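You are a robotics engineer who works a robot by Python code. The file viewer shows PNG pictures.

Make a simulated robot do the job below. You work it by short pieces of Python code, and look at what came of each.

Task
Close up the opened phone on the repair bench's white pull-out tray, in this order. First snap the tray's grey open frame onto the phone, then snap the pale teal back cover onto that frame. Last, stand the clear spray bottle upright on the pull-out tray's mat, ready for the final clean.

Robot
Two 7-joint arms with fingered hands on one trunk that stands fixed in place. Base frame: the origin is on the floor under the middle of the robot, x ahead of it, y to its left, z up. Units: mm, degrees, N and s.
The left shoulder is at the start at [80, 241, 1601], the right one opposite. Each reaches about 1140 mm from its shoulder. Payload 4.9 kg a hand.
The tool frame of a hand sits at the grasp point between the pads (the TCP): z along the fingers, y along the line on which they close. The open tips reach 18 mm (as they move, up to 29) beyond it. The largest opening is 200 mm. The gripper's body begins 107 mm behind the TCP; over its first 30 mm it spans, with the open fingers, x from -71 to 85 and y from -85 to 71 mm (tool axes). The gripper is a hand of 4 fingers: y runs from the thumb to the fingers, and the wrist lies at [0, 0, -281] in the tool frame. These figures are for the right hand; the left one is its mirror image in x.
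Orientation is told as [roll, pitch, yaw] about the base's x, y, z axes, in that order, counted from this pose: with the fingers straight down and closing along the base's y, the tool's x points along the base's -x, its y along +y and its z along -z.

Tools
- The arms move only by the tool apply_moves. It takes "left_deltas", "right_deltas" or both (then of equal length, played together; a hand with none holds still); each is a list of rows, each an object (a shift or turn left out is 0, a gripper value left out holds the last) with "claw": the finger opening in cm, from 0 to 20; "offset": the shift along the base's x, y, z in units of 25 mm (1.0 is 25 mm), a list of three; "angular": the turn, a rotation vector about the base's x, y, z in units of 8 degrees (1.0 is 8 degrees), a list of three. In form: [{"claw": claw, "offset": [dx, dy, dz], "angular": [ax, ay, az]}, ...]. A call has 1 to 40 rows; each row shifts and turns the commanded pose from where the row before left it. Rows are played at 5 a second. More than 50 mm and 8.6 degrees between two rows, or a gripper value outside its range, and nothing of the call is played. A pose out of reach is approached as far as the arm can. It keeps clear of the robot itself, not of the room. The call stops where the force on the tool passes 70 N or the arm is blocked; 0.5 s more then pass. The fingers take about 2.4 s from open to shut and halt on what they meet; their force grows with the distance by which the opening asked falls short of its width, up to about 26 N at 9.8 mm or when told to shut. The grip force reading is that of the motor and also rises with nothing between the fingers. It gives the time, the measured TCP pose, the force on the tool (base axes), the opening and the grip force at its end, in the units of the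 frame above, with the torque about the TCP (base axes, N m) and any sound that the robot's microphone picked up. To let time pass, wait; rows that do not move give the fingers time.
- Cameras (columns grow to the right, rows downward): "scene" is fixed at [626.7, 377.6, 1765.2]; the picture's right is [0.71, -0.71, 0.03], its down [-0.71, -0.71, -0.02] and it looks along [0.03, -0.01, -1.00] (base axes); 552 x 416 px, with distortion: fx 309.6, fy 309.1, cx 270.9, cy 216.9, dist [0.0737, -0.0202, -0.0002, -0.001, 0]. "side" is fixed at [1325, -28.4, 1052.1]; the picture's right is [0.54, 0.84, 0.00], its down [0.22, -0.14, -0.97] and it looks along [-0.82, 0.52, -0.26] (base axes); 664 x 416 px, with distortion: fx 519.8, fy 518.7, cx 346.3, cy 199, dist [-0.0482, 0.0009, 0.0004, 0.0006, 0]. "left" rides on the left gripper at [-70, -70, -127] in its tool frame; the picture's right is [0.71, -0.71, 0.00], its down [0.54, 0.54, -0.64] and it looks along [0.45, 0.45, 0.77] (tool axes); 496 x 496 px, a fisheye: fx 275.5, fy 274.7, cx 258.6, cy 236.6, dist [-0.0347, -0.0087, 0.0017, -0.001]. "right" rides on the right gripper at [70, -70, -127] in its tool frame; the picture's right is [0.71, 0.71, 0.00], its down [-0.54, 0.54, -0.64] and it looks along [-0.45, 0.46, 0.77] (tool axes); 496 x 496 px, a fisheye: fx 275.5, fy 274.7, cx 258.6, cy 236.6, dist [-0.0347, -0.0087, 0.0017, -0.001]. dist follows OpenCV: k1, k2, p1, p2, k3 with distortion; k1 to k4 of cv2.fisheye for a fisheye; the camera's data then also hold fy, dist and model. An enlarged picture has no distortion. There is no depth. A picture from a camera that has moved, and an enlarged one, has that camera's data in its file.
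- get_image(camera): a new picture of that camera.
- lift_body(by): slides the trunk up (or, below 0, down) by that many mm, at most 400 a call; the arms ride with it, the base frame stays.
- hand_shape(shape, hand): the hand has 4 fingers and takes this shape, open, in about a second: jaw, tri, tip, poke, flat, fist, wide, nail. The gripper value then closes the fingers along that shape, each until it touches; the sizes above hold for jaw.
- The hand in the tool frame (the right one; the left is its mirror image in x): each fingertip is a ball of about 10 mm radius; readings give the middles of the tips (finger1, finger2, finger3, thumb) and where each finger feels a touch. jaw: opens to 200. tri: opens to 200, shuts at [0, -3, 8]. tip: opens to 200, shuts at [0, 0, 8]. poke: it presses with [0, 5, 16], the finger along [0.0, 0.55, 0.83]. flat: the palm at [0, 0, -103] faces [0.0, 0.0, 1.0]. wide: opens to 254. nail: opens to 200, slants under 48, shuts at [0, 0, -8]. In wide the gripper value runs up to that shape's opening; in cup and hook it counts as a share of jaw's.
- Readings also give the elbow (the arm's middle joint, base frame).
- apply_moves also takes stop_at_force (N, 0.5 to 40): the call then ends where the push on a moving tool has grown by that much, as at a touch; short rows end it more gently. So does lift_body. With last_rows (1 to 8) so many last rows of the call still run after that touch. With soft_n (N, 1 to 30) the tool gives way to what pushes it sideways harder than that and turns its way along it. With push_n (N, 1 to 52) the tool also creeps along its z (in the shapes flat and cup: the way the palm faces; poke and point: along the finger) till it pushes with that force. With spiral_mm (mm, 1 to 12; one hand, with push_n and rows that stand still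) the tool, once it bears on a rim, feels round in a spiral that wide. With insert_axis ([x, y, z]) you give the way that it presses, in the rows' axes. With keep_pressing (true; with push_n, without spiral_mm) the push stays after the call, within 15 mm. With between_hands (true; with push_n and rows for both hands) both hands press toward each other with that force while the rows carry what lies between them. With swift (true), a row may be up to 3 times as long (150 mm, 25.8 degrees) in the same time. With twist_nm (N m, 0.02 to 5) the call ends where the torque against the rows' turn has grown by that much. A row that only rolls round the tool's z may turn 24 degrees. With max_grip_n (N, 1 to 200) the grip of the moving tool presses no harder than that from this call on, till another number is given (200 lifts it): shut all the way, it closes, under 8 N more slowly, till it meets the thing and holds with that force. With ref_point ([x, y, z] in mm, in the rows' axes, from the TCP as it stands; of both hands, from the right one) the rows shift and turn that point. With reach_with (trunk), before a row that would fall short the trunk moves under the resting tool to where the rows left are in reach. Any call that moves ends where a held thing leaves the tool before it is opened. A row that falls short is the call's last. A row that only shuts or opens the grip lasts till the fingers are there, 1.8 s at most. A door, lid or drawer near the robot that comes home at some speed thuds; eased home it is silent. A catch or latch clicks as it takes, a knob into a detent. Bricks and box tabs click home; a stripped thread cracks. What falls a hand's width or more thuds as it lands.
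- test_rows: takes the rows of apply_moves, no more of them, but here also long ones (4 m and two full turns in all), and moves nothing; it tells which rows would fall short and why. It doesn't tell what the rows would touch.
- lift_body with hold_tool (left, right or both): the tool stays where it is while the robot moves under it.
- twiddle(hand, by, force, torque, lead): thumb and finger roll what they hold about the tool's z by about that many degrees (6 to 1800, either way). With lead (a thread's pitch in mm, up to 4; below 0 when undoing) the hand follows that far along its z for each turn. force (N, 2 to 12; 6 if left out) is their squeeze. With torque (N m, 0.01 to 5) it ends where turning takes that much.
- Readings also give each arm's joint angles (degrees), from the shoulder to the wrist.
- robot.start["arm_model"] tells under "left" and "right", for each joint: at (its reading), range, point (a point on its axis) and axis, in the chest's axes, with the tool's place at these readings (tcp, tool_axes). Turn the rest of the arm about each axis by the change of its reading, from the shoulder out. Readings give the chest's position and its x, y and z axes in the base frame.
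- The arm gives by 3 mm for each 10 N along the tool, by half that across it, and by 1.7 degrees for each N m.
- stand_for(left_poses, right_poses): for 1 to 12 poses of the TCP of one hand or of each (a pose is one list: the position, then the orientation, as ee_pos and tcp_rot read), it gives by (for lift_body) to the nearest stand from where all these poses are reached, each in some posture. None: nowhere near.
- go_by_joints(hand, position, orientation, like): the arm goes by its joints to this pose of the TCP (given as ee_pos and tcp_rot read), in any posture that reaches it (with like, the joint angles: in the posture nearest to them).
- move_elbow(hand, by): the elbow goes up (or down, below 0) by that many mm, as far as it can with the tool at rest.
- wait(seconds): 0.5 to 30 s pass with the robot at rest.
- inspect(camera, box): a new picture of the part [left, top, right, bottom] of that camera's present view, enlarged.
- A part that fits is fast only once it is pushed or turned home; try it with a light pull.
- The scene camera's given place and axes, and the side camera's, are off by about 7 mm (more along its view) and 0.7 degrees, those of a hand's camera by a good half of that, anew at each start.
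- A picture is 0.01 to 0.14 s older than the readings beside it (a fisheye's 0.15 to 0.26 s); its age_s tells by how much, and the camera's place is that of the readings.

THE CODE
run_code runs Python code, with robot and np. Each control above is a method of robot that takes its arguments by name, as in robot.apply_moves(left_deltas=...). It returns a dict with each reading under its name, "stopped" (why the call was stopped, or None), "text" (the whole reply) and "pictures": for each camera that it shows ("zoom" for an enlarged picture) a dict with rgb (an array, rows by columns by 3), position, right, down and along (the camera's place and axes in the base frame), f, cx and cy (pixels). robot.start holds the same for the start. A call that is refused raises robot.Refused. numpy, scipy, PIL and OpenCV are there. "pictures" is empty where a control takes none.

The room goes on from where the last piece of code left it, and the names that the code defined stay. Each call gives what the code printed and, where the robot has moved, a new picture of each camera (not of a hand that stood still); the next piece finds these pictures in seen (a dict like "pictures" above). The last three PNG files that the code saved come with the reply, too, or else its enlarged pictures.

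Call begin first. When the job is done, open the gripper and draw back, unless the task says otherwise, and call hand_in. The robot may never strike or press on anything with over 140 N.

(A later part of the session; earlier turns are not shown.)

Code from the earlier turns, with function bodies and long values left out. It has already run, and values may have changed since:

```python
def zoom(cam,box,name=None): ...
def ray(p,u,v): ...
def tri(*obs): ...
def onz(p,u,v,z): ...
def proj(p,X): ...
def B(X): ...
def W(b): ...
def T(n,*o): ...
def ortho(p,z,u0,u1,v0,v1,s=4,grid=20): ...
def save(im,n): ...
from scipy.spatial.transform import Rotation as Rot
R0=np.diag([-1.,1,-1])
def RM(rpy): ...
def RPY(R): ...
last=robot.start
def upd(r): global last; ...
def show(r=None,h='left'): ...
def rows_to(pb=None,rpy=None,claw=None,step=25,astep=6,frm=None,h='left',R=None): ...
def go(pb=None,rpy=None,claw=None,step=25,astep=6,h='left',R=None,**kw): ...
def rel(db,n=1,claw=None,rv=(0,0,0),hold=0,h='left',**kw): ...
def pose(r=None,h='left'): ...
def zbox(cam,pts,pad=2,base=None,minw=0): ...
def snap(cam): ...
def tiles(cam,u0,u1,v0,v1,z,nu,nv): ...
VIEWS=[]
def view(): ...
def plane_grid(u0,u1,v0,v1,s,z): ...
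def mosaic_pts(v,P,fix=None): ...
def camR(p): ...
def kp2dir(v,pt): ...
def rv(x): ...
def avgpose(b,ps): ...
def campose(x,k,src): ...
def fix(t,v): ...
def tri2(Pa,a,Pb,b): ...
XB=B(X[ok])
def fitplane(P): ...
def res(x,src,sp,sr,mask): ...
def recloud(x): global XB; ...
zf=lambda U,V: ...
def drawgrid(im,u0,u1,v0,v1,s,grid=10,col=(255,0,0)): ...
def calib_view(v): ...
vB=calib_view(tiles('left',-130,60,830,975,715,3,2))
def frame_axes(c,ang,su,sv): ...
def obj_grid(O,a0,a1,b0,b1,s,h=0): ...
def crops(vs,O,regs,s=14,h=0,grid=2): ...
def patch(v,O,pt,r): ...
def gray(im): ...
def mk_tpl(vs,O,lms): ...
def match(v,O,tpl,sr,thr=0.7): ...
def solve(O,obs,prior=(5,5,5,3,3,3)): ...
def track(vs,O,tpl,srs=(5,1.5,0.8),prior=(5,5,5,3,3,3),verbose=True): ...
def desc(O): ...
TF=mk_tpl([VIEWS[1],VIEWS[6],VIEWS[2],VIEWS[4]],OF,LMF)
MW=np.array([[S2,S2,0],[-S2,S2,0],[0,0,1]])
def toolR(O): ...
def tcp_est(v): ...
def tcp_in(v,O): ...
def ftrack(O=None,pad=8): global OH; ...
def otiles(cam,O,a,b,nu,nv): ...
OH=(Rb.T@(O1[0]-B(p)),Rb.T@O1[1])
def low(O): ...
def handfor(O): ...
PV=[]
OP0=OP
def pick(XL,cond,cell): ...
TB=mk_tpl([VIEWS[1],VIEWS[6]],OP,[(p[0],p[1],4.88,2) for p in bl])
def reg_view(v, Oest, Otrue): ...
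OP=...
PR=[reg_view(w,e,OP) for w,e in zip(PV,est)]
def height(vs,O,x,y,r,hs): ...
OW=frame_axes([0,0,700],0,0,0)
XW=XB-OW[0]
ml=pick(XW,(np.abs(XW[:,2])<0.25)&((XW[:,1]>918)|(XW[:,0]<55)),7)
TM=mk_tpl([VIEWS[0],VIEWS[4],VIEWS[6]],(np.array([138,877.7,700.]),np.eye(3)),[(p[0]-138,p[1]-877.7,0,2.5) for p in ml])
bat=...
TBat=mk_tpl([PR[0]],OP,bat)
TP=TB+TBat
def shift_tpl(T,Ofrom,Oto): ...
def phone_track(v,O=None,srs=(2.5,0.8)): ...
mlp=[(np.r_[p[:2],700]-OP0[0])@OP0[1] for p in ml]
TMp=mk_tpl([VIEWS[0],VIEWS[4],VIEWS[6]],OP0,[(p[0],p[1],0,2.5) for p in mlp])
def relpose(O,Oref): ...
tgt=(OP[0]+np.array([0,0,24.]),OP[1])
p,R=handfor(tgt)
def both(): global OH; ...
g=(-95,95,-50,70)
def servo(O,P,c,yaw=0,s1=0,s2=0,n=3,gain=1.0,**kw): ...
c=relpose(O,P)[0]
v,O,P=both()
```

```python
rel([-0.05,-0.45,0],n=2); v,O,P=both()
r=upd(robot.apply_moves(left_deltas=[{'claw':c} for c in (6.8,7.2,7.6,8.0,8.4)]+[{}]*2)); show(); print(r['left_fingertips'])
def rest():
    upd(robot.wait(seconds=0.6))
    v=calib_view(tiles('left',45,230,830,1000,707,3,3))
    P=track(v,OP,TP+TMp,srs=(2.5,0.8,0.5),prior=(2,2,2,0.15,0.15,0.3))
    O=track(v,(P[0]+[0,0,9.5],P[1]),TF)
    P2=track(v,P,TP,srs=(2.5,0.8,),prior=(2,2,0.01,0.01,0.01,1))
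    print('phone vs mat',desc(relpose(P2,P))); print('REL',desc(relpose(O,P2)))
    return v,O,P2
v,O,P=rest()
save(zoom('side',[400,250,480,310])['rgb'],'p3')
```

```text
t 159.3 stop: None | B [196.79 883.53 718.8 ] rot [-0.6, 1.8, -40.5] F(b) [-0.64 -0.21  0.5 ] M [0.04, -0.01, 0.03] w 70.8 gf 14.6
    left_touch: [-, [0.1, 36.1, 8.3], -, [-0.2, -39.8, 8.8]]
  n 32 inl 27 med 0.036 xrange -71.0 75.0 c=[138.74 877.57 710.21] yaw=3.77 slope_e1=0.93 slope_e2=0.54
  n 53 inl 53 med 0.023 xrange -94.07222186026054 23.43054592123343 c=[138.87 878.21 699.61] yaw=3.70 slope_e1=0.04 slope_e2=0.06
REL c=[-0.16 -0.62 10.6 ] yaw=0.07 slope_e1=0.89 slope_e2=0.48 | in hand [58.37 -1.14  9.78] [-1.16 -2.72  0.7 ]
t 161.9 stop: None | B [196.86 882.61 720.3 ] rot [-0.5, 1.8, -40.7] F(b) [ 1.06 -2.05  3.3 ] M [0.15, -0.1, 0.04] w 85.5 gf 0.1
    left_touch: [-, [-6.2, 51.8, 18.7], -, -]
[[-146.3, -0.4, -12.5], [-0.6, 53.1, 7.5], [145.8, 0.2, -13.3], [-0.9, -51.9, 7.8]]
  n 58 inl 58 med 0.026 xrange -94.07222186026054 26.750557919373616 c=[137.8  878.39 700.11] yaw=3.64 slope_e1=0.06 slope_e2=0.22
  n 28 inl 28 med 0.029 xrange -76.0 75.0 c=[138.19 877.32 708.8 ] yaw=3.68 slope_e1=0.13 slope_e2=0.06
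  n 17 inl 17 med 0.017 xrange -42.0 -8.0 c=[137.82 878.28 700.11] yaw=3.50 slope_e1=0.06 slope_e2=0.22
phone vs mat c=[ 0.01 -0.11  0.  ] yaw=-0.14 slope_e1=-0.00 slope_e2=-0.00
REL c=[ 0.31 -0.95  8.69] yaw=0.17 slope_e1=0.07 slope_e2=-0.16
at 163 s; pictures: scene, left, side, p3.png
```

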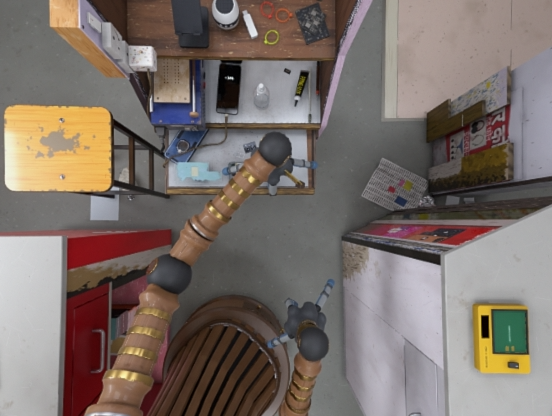

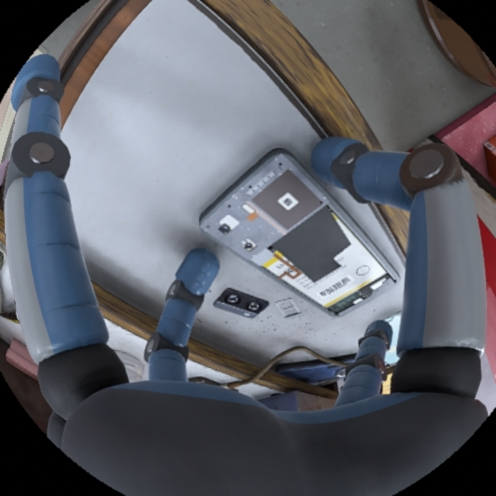

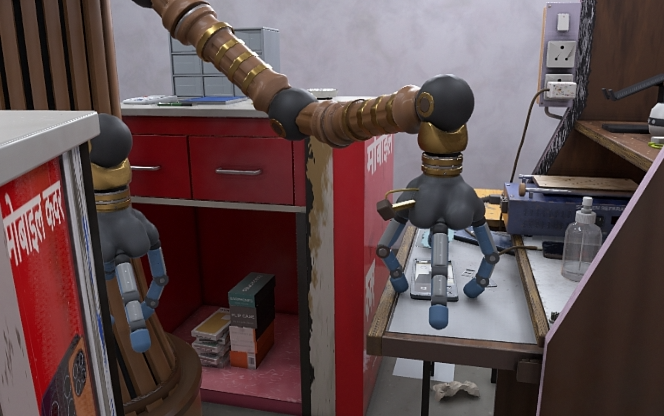

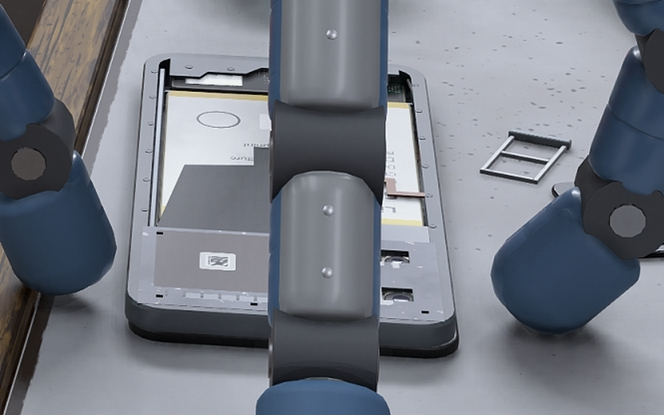

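```python
rel([0,0,25],n=4)
OFc=(OP[0]+OP[1]@np.array([0.3,-0.95,8.7]),OP[1])
go(OFc[0]+[0,0,35],R=toolR(OP),claw=52,step=15,astep=3)
go(OFc[0]+[0,0,24],R=toolR(OP),step=5)
upd(robot.wait(seconds=0.6)); v=calib_view(tiles('left',45,230,830,1000,707,3,3)); O=track(v,OFc,TF); t,Rr=tcp_in(v,O); print(t,np.degrees(Rot.from_matrix(Rr@R0).as_rotvec()), last['left_fingertips'])
rel(O[1]@np.array([-t[0],-t[1],-1]),n=2)
r=rel([0,0,-8],n=12,stop_at_force=3)
print(r['text'])
save(zoom('side',[400,240,480,310])['rgb'],'p3')
```

```text
t 163.8 stop: None | B [196.72 883.46 744.3 ] rot [-0.5, 1.8, -40.6] F(b) [ 0.21  0.21 -0.8 ] M [0.0, -0.03, 0.0] w 84.7 gf 0.0
t 165.1 stop: None | B [137.96 875.61 743.3 ] rot [-0.1, -0.2, -41.2] F(b) [-0.64  0.64 -0.6 ] M [0.02, 0.02, 0.04] w 52.6 gf 0.0
t 166.1 stop: None | B [138.73 876.53 732.3 ] rot [-0.2, -0.2, -41.2] F(b) [ 0.14 -0.28  0.2 ] M [0.02, -0.01, 0.01] w 53.1 gf 0.1
  n 28 inl 27 med 0.029 xrange -76.0 75.0 c=[138.07 876.58 708.98] yaw=3.62 slope_e1=0.16 slope_e2=-0.02
[ 0.47  0.43 23.17] [-0.22 -0.    0.15] [[-144.3, -0.6, -12.3], [-0.2, 36.1, 8.2], [142.8, -0.2, -11.0], [0.3, -35.9, 7.4]]
t 167.5 stop: None | B [137.39 876.46 731.5 ] rot [-0.2, -0.2, -41.2] F(b) [0.21 0.64 0.1 ] M [0.01, -0.02, 0.02] w 53.1 gf 0.0
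t 170.4 stop: stopped in row 12 (left hand): the force on the tool changed by as much as was asked; the commanded pose now lies on the row's line, as far along as the tool got | B [139.02 875.96 726.6 ] rot [-0.1, -0.2, -41.2] F(b) [ 0.21 -0.49  1.7 ] M [0.07, -0.04, 0.02] w 51.2 gf 0.0
    left_touch: [-, [6.2, 36.4, 18.2], -, -]
    heard: snap
t: 170.4
left_ee_pos: [717.7, 521.1, 726.6]
left_tcp_rot: [-0.1, -0.2, -41.2]
left_ft_force: [-0.2, -0.5, 1.7]
left_moment: [0.07, -0.04, 0.02]
left_gripper_width: 51.2
left_finger_force: 0.0
left_shape: tip
left_fingertips: [[-144.3, -0.6, -12.3], [-0.6, 35.9, 9.8], [142.8, -0.2, -11.0], [0.3, -35.9, 7.4]]
left_touch: [-, [6.2, 36.4, 18.2], -, -]
left_joint angles: [49.5, 42.0, -44.3, 75.6, 29.1, -106.0, 44.1]
left_elbow: [311.4, 464.5, 931.6]
right_ee_pos: [491.8, 62.3, 665.8]
right_tcp_rot: [-0.1, 0.1, 0.1]
right_ft_force: [-0.3, 0.7, -0.4]
right_moment: [0.01, -0.02, 0.0]
right_gripper_width: 30.5
right_finger_force: 0.1
right_shape: tip
right_fingertips: [[146.1, 0.0, -13.2], [-0.1, 25.2, 7.8], [-145.3, 0.7, -13.0], [0.0, -24.7, 7.8]]
right_joint angles: [-40.2, 9.9, 4.2, 105.5, -0.8, -115.4, -54.4]
right_elbow: [174.7, -171.2, 810.6]
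left joints allow a turn about the tool's z of: [230.0, -150.0]
trunk travel left (down, up): [-261.0, 579.0]
chest position: [5.2, 1.6, 1243.0]
chest axes: [[1.0, 0.0, -0.0035], [0.0, 1.0, -0.0019], [0.0035, 0.0019, 1.0]]
heard: snap
stopped in row 12 (left hand): the force on the tool changed by as much as was asked; the commanded pose now lies on the row's line, as far along as the tool got
at 170 s; pictures: scene, left, side, p3.png
```

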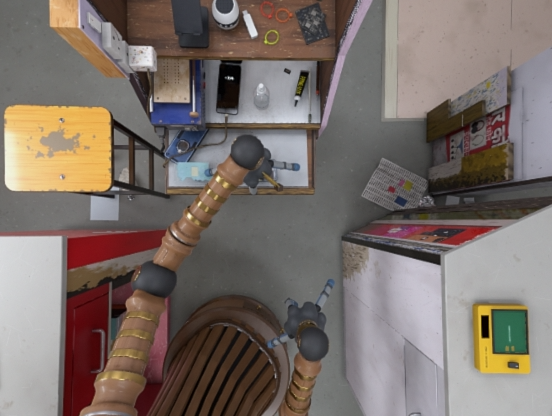

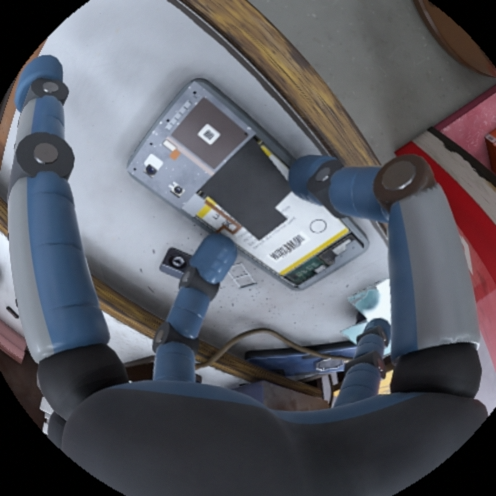

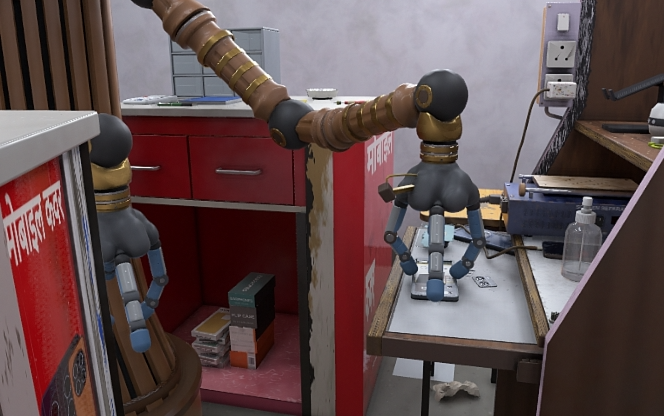

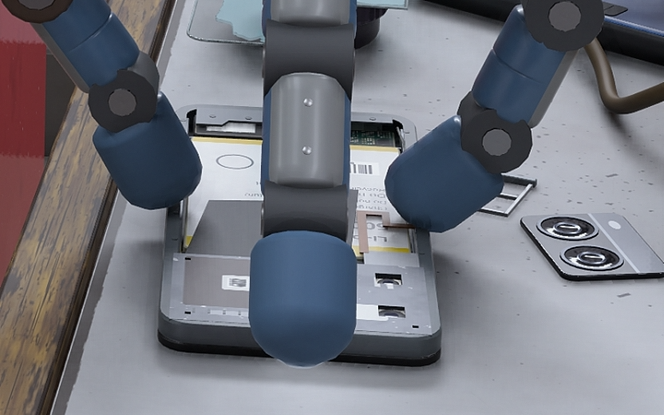

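```python
r=upd(robot.apply_moves(left_deltas=[{}]*6,push_n=12)); show(); print(r['left_fingertips'])
rel([0,0,30],n=5)
v,O,P=rest(); vF=v
save(zoom('side',[400,250,480,310])['rgb'],'p3')
g=(-95,95,-50,50)
save(drawgrid(mosaic_pts(v,obj_grid(P,*g,5.5,8),fix),*g,5.5),'p1')
```

```text
t 172.1 stop: None | B [139.09 877.31 724.7 ] rot [-0.1, -0.2, -41.2] F(b) [ 0.57 -2.69 11.9 ] M [0.01, 0.02, 0.05] w 52.6 gf 0.1
    left_touch: [-, [6.0, 36.8, 17.3], -, [1.0, -35.6, 16.4]]
[[-144.3, -0.6, -12.3], [0.4, 35.3, 7.3], [142.8, -0.2, -11.0], [0.0, -34.9, 7.8]]
t 173.6 stop: None | B [138.31 877.24 749.9 ] rot [-0.1, -0.2, -41.2] F(b) [0.99 0.85 0.3 ] M [0.0, 0.03, 0.0] w 52.8 gf 0.0
  n 26 inl 26 med 0.018 xrange -94.07222186026054 33.69088566115531 c=[137.74 877.88 700.86] yaw=3.73 slope_e1=0.05 slope_e2=0.01
  n 31 inl 31 med 0.023 xrange -76.0 75.0 c=[137.54 882.77 709.41] yaw=2.88 slope_e1=0.10 slope_e2=0.00
  n 1 inl 1 med 0.000 xrange -42.0 -42.0 c=[136.33 878.17 700.86] yaw=3.81 slope_e1=0.05 slope_e2=0.01
phone vs mat c=[-1.39  0.39  0.  ] yaw=0.07 slope_e1=-0.00 slope_e2=0.00
REL c=[1.53 4.5  8.55] yaw=-0.93 slope_e1=0.05 slope_e2=-0.01
at 174 s; pictures: scene, left, side, p3.png, p1.png
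```

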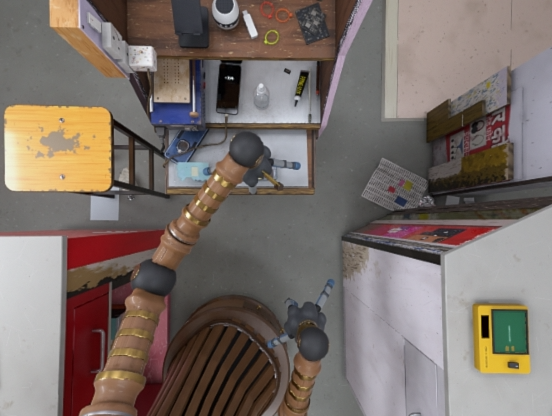

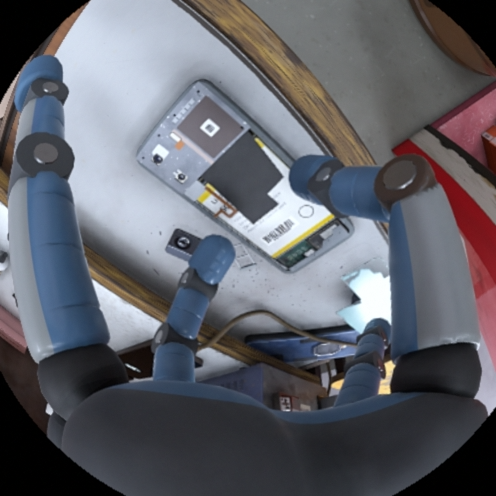

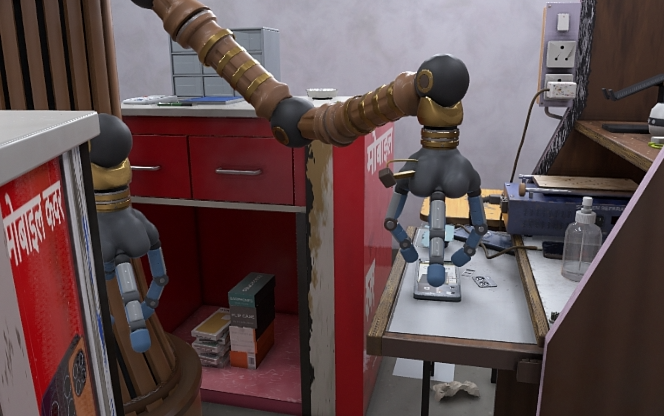

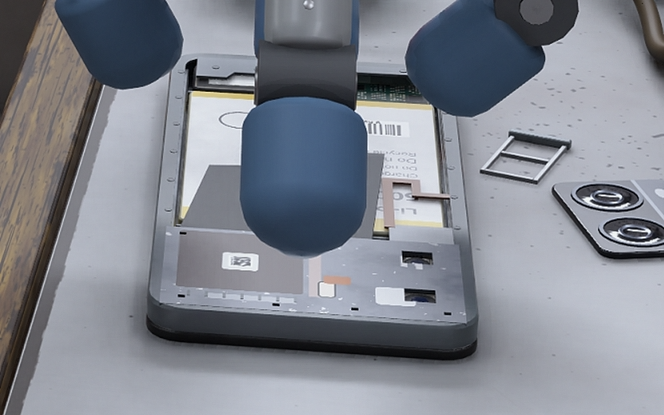

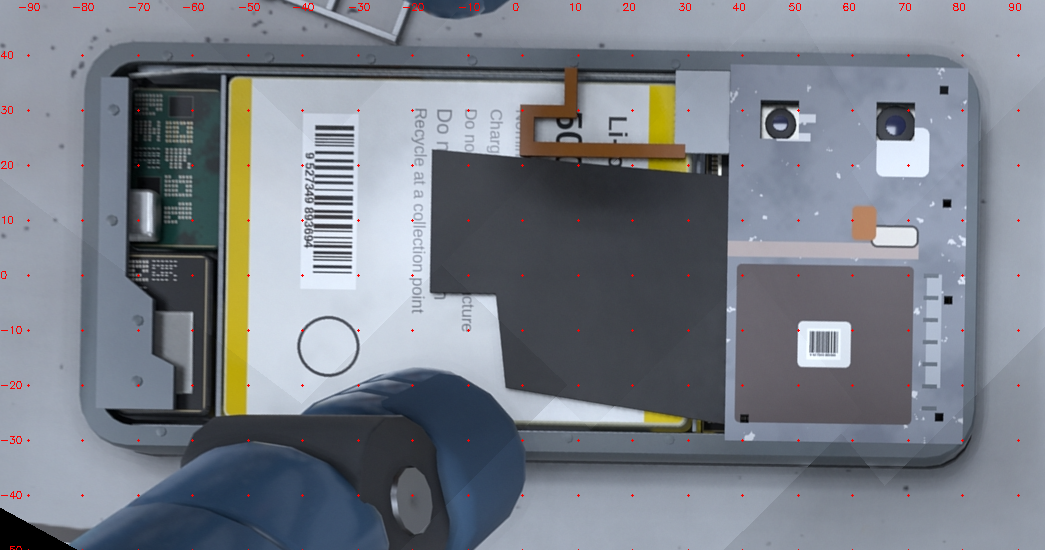

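```python
Pg=(O[0]-O[1][:,2]*8.55,O[1])
P2=track(vF,Pg,TP,srs=(2.5,0.8),prior=(2,2,0.01,0.01,0.01,1)); print('REL',desc(relpose(O,P2)))
Pm=track(vF,OP,TMp,srs=(2.5,0.8),prior=(2,2,2,0.15,0.15,0.3))
c,Rr=relpose(O,Pm); OFw=(OP0[0]+OP0[1]@c,OP0[1]@Rr); print('frame in world',desc(OFw))
# views of the cover
CV=[]
for pb,yaw in [([-10,880,790],-45),([-90,900,790],-45),([-50,880,780],-80),([-20,880,780],-15)]:
    go(pb,[0,0,yaw],claw=120); upd(robot.wait(seconds=0.6)); CV.append(calib_view(tiles('left',-130,70,825,960,715,3,2)))
g=(-130,60,825,925)
save(np.vstack([drawgrid(mosaic_pts(w,plane_grid(*g,5.5,719),fix),*g,5.5) for w in CV[:2]]),'p1')
save(np.vstack([drawgrid(mosaic_pts(w,plane_grid(*g,5.5,719),fix),*g,5.5) for w in CV[2:]]),'p2')
```

```text
n 17 inl 16 med 0.024 xrange -42.0 -8.0 c=[137.35 882.76 700.86] yaw=2.83 slope_e1=0.10 slope_e2=0.00
REL c=[0.21 0.   8.55] yaw=0.05 slope_e1=0.00 slope_e2=-0.00
  n 26 inl 26 med 0.018 xrange -94.07222186026054 33.69088566115531 c=[137.73 877.87 700.85] yaw=3.73 slope_e1=0.05 slope_e2=0.02
frame in world c=[137.89 882.66 708.56] yaw=2.83 slope_e1=0.05 slope_e2=-0.02
t 176.0 stop: None | B [ -9.69 880.14 788.6 ] rot [0.3, 0.2, -45.3] F(b) [-0.28 -0.57 -0.2 ] M [-0.04, 0.03, -0.05] w 119.0 gf 0.0
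t 177.8 stop: None | B [-91.43 899.65 792.1 ] rot [0.0, -0.1, -45.2] F(b) [-0.64 -0.78  0.1 ] M [0.0, -0.02, 0.0] w 119.0 gf 0.1
t 179.9 stop: None | B [-48.65 879.78 778.8 ] rot [-0.2, 0.0, -80.1] F(b) [-0.28 -0.42 -0.8 ] M [0.0, 0.02, -0.03] w 119.0 gf 0.1
t 183.3 stop: None | B [-20.58 881.83 780.6 ] rot [-0.3, -0.1, -14.9] F(b) [-0.64 -0.92  0.2 ] M [0.0, -0.03, 0.01] w 119.1 gf 0.0
at 184 s; pictures: scene, left, side, p1.png, p2.png
```

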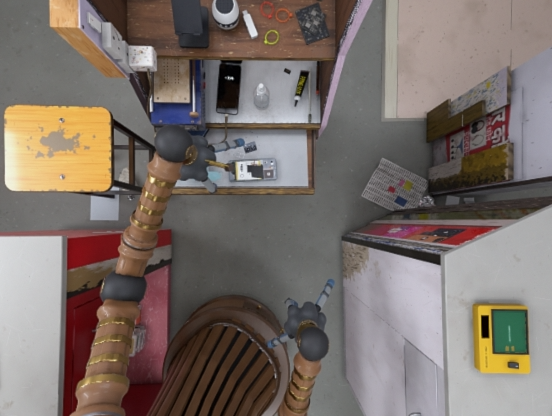

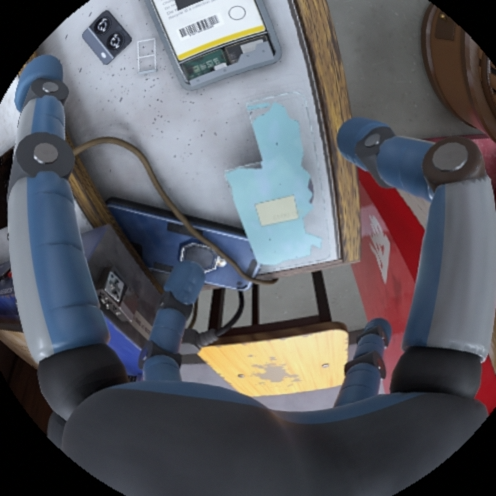

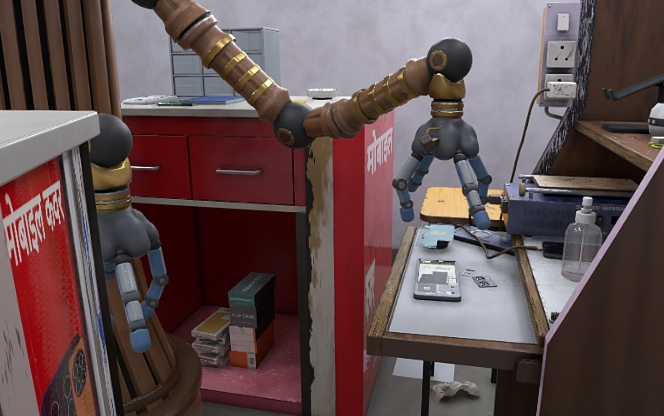

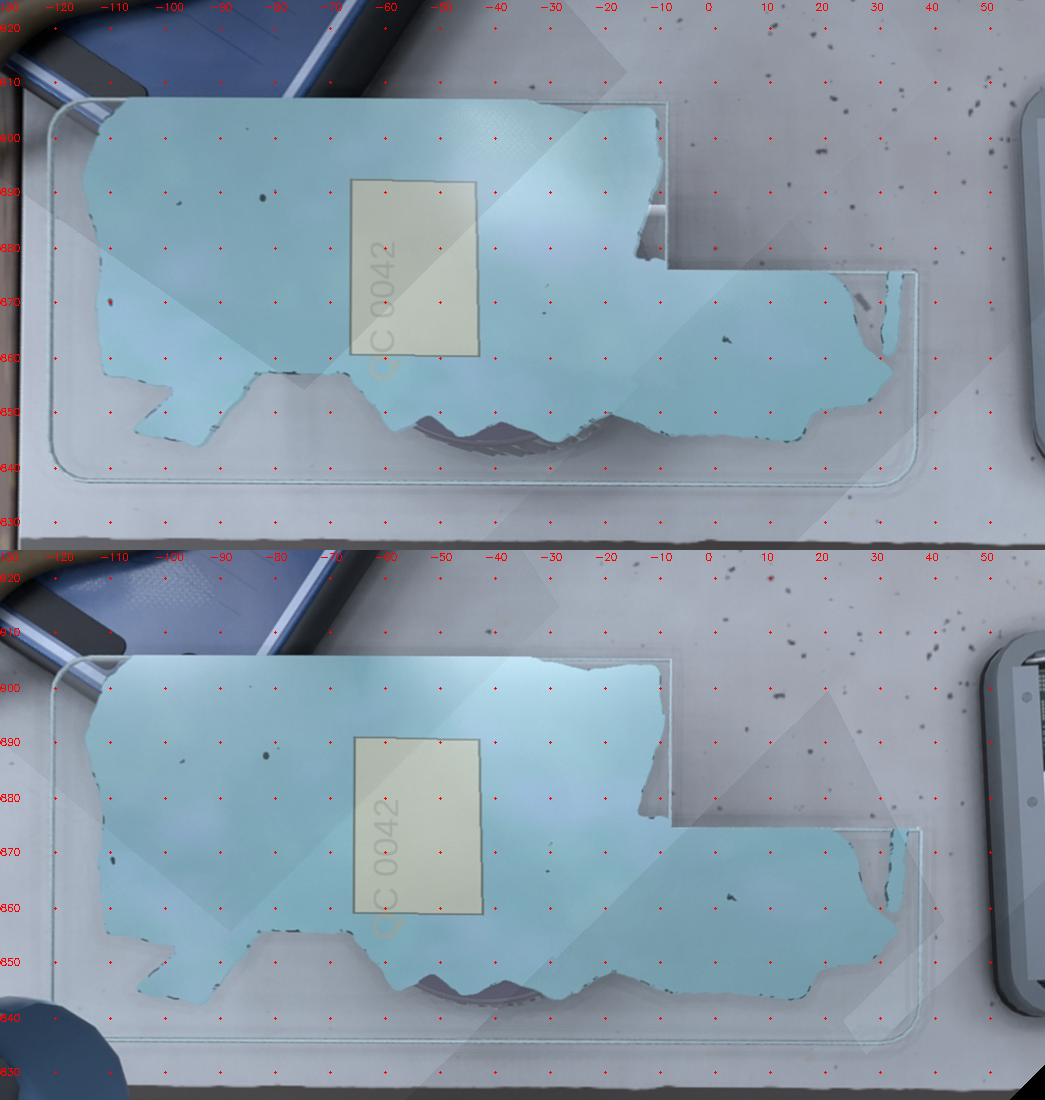

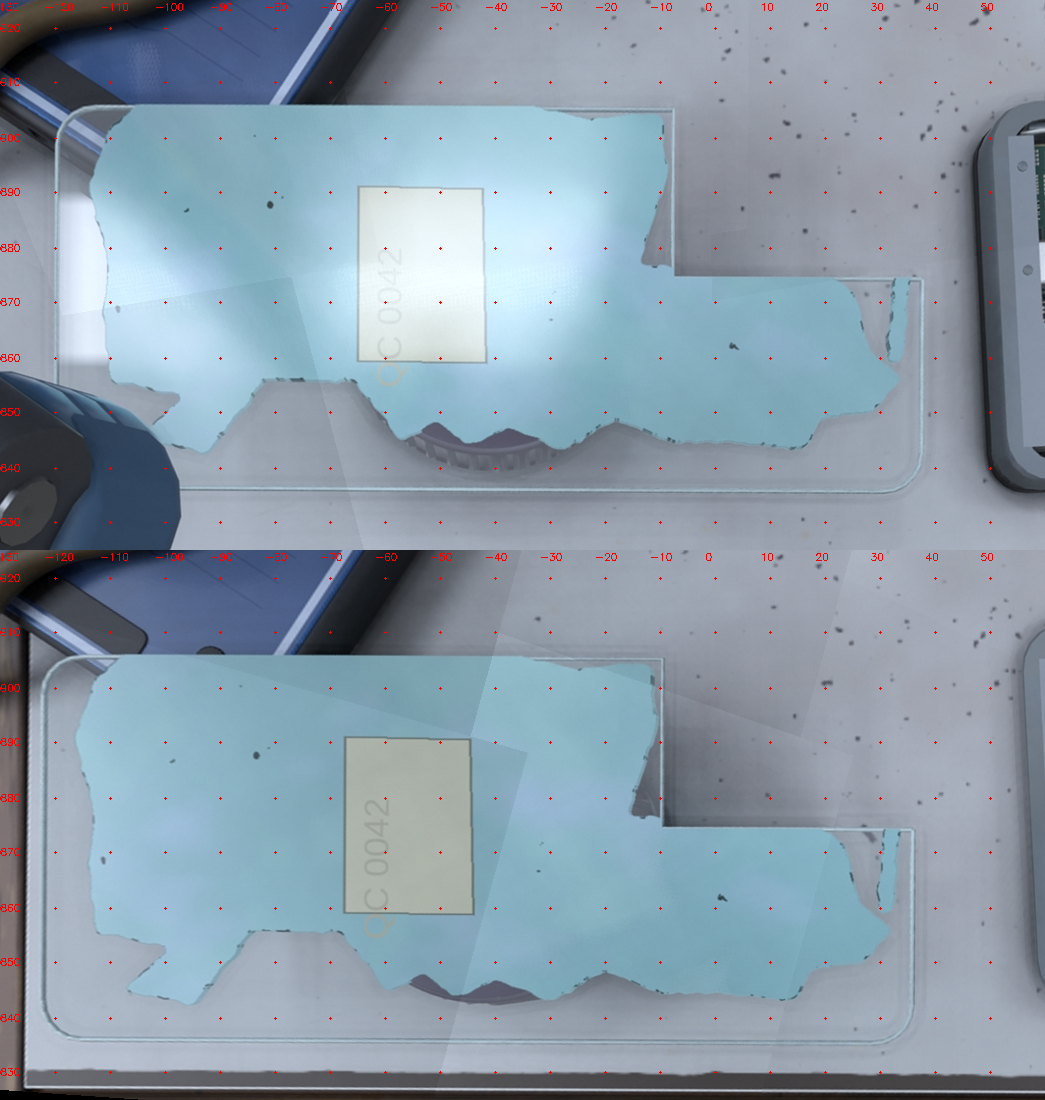

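```python
CR=[]
for w in CV+[vB]:
    e=track(w,OP0,TMp,srs=(3,0.8),prior=(1,1,1,0.1,0.1,0.1)); CR.append(reg_view(w,e,OP0))
OW0=(np.array([0,0,700.]),np.eye(3)); hs=np.arange(17,22,0.1)
for n,x,y,r in [('lab',-66,891,3),('lab2',-43,859,3),('sp1',-82,888,2.5),('sp2',2,862,2.5),('sp3',-110,869,2),('notch',-8.5,875,3)]:
    print(n,height([CR[0],CR[1]],OW0,x,y,r,hs),height([CR[3],CR[1]],OW0,x,y,r,hs),height([CR[3],CR[2]],OW0,x,y,r,hs))
RV=[]
for pb in ([-20,850,780],[-90,860,780]):
    go(pb,[0,0,-45]); upd(robot.wait(seconds=0.6)); RV.append(calib_view(tiles('left',-80,0,800,850,705,1,1)))
hs=np.arange(-3,12,0.25)
print('rim',height(RV,OW0,-45,814,5,hs),height(RV,OW0,-25,814,5,hs))
save(zoom('side',[380,215,470,275])['rgb'],'p3')
```

```text
n 15 inl 15 med 0.017 xrange -94.07222186026054 -51.05421249281493 c=[138.39 877.67 699.78] yaw=3.64 slope_e1=0.00 slope_e2=-0.01
  n 21 inl 21 med 0.018 xrange -94.07222186026054 -42.28734521757008 c=[137.95 876.6  700.61] yaw=3.70 slope_e1=0.05 slope_e2=0.03
  n 20 inl 20 med 0.015 xrange -94.07222186026054 -48.2679635035887 c=[138.37 876.25 699.49] yaw=3.67 slope_e1=0.03 slope_e2=-0.03
  n 18 inl 18 med 0.023 xrange -94.07222186026054 -40.92638380983281 c=[138.11 876.92 700.71] yaw=3.69 slope_e1=0.00 slope_e2=-0.01
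  n 18 inl 18 med 0.013 xrange -94.07222186026054 -55.736812303898915 c=[138.3  876.42 699.91] yaw=3.65 slope_e1=0.02 slope_e2=-0.03
lab (np.float64(21.9), np.float64(0.95)) (np.float64(21.8), np.float64(0.99)) (np.float64(21.7), np.float64(0.85))
lab2 (np.float64(21.9), np.float64(0.97)) (np.float64(21.8), np.float64(0.97)) (np.float64(21.9), np.float64(0.66))
sp1 (np.float64(21.9), np.float64(0.95)) (np.float64(21.7), np.float64(0.98)) (np.float64(21.7), np.float64(0.97))
sp2 (np.float64(21.9), np.float64(0.99)) (np.float64(21.9), np.float64(1.0)) (np.float64(21.9), np.float64(0.99))
sp3 (np.float64(21.8), np.float64(0.91)) (np.float64(21.5), np.float64(0.72)) (np.float64(21.5), np.float64(0.41))
notch (np.float64(21.9), np.float64(0.97)) (np.float64(21.7), np.float64(0.97)) (np.float64(21.8), np.float64(0.99))
t 185.5 stop: None | B [-19.09 848.67 780.2 ] rot [0.4, -0.2, -45.2] F(b) [-0.28  0.14 -0.4 ] M [-0.04, -0.01, -0.01] w 119.1 gf 0.0
t 187.9 stop: stopped in row 3 (left hand): the arm was blocked (forearm on something outside); the commanded pose is now the measured one | B [-47.94 854.18 778.2 ] rot [0.2, -0.1, -45.3] F(b) [-0.64  0.35 -0.2 ] M [0.01, 0.01, -0.03] w 119.1 gf 0.1
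rim (np.float64(11.75), np.float64(0.77)) (np.float64(11.5), np.float64(0.88))
at 188 s; pictures: scene, left, side, p3.png
```

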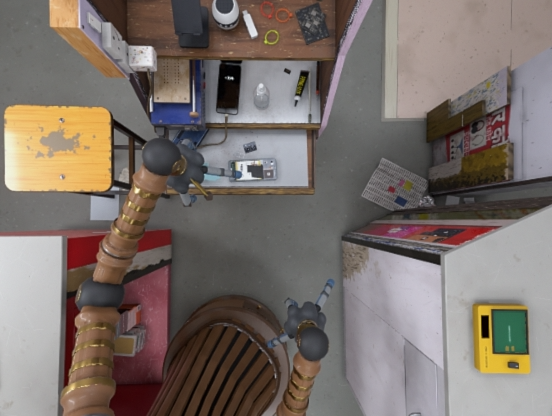

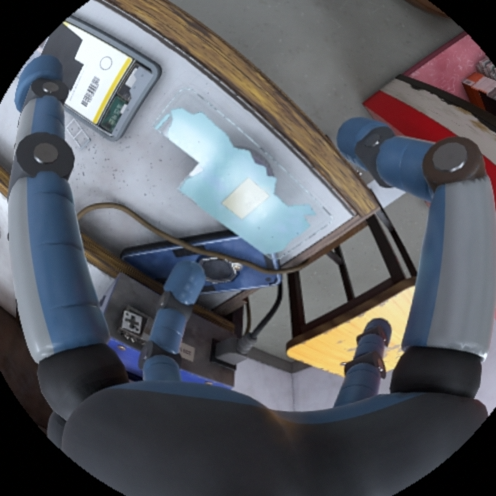

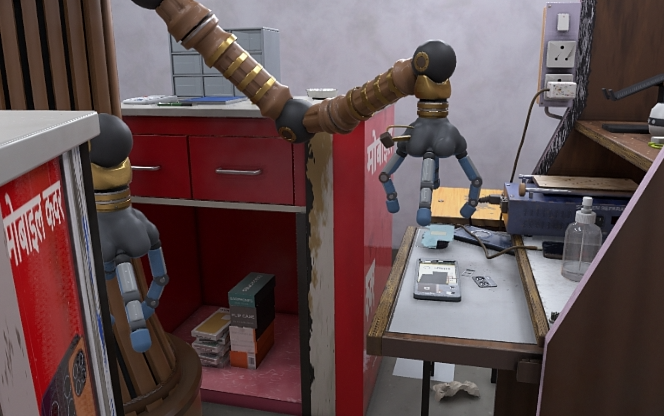

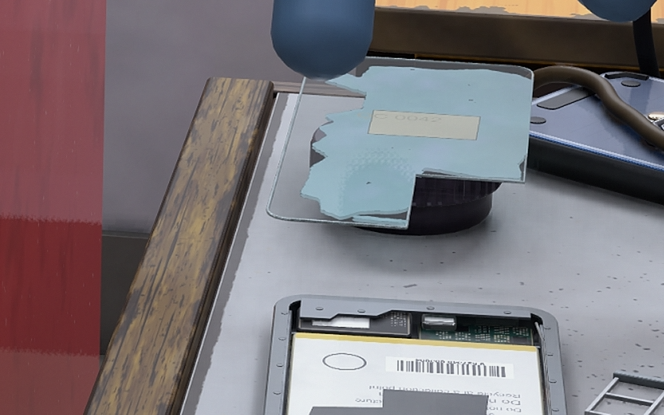

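```python
print(B(last['left_elbow']),last['left_joint angles'],last['chest position'])
go([0,855,785],[0,0,-45],step=10); print(B(last['left_elbow']),last['left_joint angles'])
save(zoom('side',[120,20,420,160])['rgb'],'p3')
save(zoom('scene',[0,200,200,400])['rgb'],'p2')
```

```text
[-246.29  512.72  921.4 ] [76.3, 41.5, -56.2, 93.4, 37.0, -113.9, 34.0] [3.7, 3.5, 1243.4]
t 190.0 stop: None | B [  1.06 854.11 786.3 ] rot [0.1, 0.1, -45.2] F(b) [-0.78  0.35  0.  ] M [-0.01, 0.01, 0.01] w 119.1 gf 0.0
[-251.09  540.87  953.6 ] [74.9, 47.4, -63.9, 92.3, 44.6, -110.3, 43.2]
at 190 s; pictures: scene, left, side, p3.png, p2.png
```

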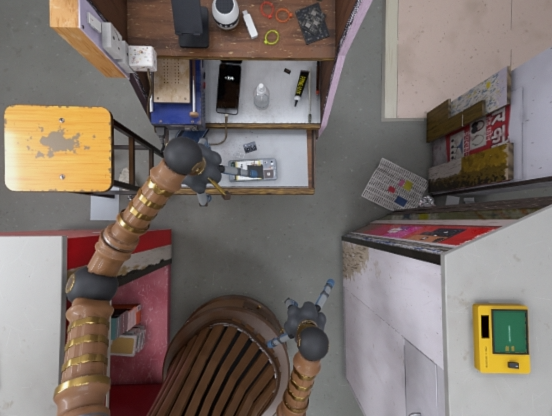

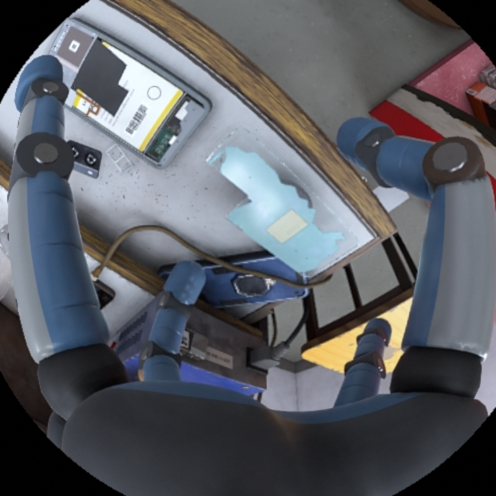

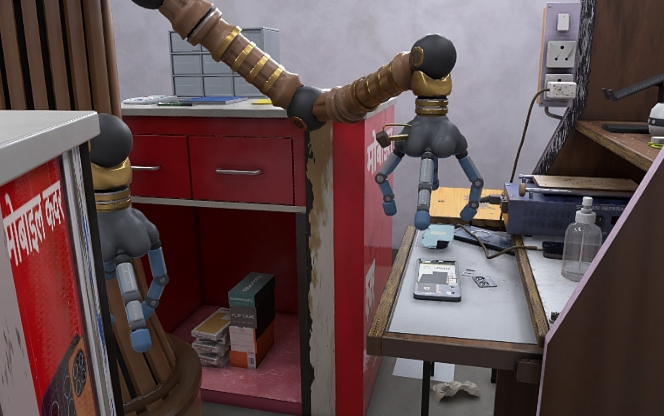

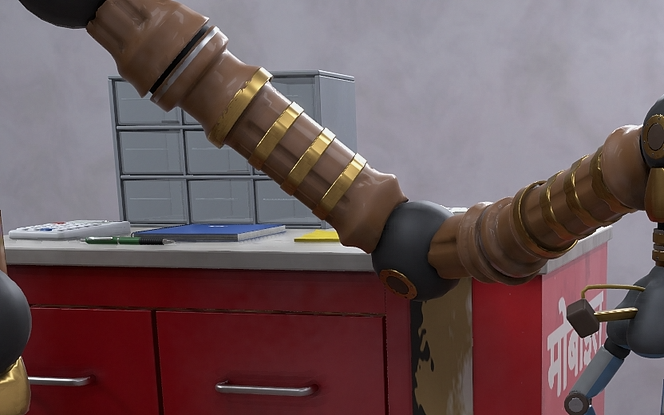

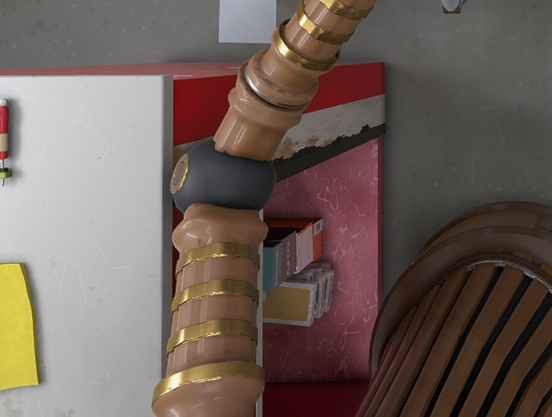

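```python
_show=show
def show(r=None,h='left'):
    r=r or last; _show(r,h); print('    elbow',B(r[h+'_elbow']),'j',r[h+'_joint angles'],'chest z',r['chest position'][2])
r=upd(robot.lift_body(by=110)); show()
r=upd(robot.go_by_joints(hand='left',position=W([40,880,840]).tolist(),orientation=[0,0,-45],like=[31,32,0,78,0,-110,14])); show()
```

```text
t 191.9 stop: None | B [ -0.14 854.47 895.  ] rot [0.2, 0.0, -45.2] F(b) [0.21 0.35 0.4 ] M [-0.03, 0.01, 0.0] w 119.1 gf 0.1
    elbow [-250.03  539.95 1064.3 ] j [75.0, 47.4, -64.0, 92.4, 44.7, -110.2, 43.2] chest z 1352.7
t 195.1 stop: None | B [ 39.95 880.14 838.9 ] rot [0.1, 0.0, -45.1] F(b) [-0.49  0.07  0.3 ] M [-0.02, -0.02, 0.01] w 119.1 gf 0.1
    elbow [-50.49 491.58 999.4 ] j [31.7, 32.0, 0.1, 81.8, -0.1, -113.6, 13.0] chest z 1352.0
at 195 s; pictures: scene, right, left, side
```

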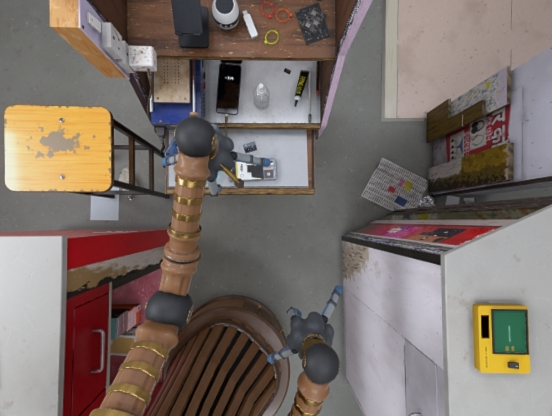

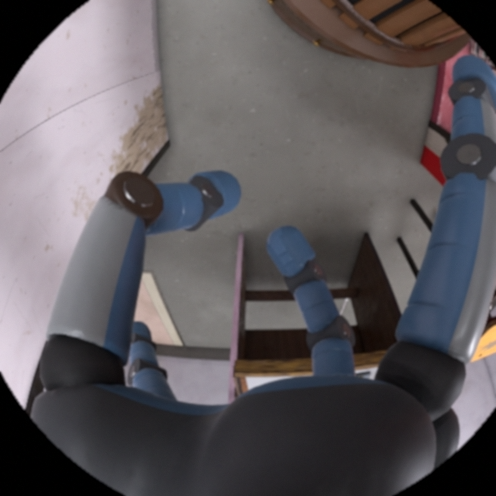

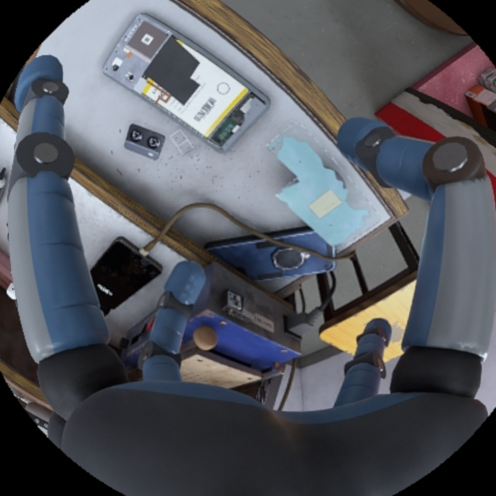

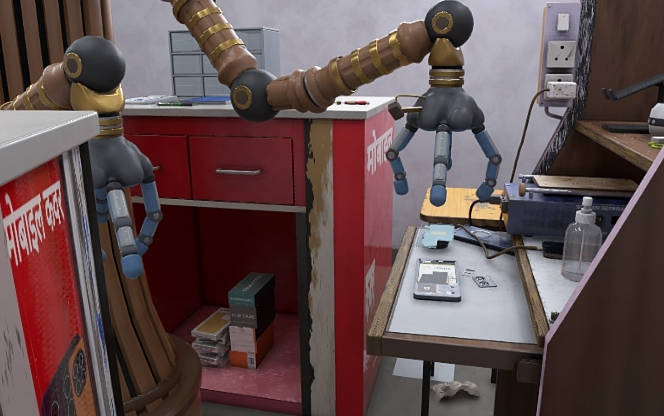

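```python
hs=np.arange(20,24,0.1)
for n,x,y,r in [('lab',-66,891,3),('lab2',-43,859,3),('sp1',-82,888,2.5),('sp2',2,862,2.5),('sp3',-108,868,2),('notch',-8.5,875,3)]:
    print(n,*[tuple(float(k) for k in height([CR[i],CR[j]],OW0,x,y,r,hs)) for i,j in ((0,1),(3,1),(3,2),(4,2))])
RV=[]
for pb in ([40,870,780],[-45,870,780]):
    go(pb,[0,0,-45],step=15); upd(robot.wait(seconds=0.6)); RV.append(calib_view(tiles('left',-80,0,795,850,705,2,1)))
hs=np.arange(-3,16,0.25)
print('rim',height(RV,OW0,-45,815,4,hs),height(RV,OW0,-25,815,4,hs))
OC=frame_axes([-41.3,870.0,721.9],-0.3,0,0)
regs=[(-84,-64,21,41),(-84,-64,-41,-21),(65,85,-12,8),(65,85,-41,-21)]
save(crops([CR[0],CR[1],CR[3]],OC,regs),'f1')
g=(-80,0,795,850)
save(np.hstack([drawgrid(mosaic_pts(w,plane_grid(*g,6,706),fix),*g,6) for w in RV]),'p2')
```

```text
lab (22.1, 0.98) (21.8, 0.99) (21.7, 0.85) (22.3, 0.89)
lab2 (21.9, 0.97) (21.8, 0.97) (21.9, 0.66) (22.3, 0.75)
sp1 (22.1, 0.98) (21.7, 0.98) (21.7, 0.97) (22.3, 0.99)
sp2 (22.0, 0.99) (21.9, 1.0) (21.9, 0.99) (22.2, 0.99)
sp3 (22.0, 0.99) (21.6, 0.99) (21.6, 0.93) (22.0, 0.91)
notch (21.9, 0.97) (21.7, 0.97) (21.8, 0.99) (22.2, 0.98)
t 196.3 stop: None | B [ 39.53 869.81 780.6 ] rot [0.1, 0.0, -45.1] F(b) [0.14 0.71 0.4 ] M [-0.01, 0.01, 0.02] w 119.1 gf 0.0
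    elbow [-56.92 469.17 978.  ] j [31.4, 28.7, 0.3, 79.0, -0.2, -107.4, 13.2] chest z 1352.0
t 198.5 stop: None | B [-45.75 871.23 780.3 ] rot [-0.1, -0.2, -44.7] F(b) [-0.14 -0.57 -0.1 ] M [0.02, -0.02, 0.03] w 119.1 gf 0.1
    elbow [-84.43 463.58 972.8 ] j [37.7, 26.9, 2.0, 81.7, -0.8, -108.4, 5.5] chest z 1352.0
rim (np.float64(1.0), np.float64(0.65)) (np.float64(1.75), np.float64(0.9))
at 199 s; pictures: scene, left, side, f1.png, p2.png
```

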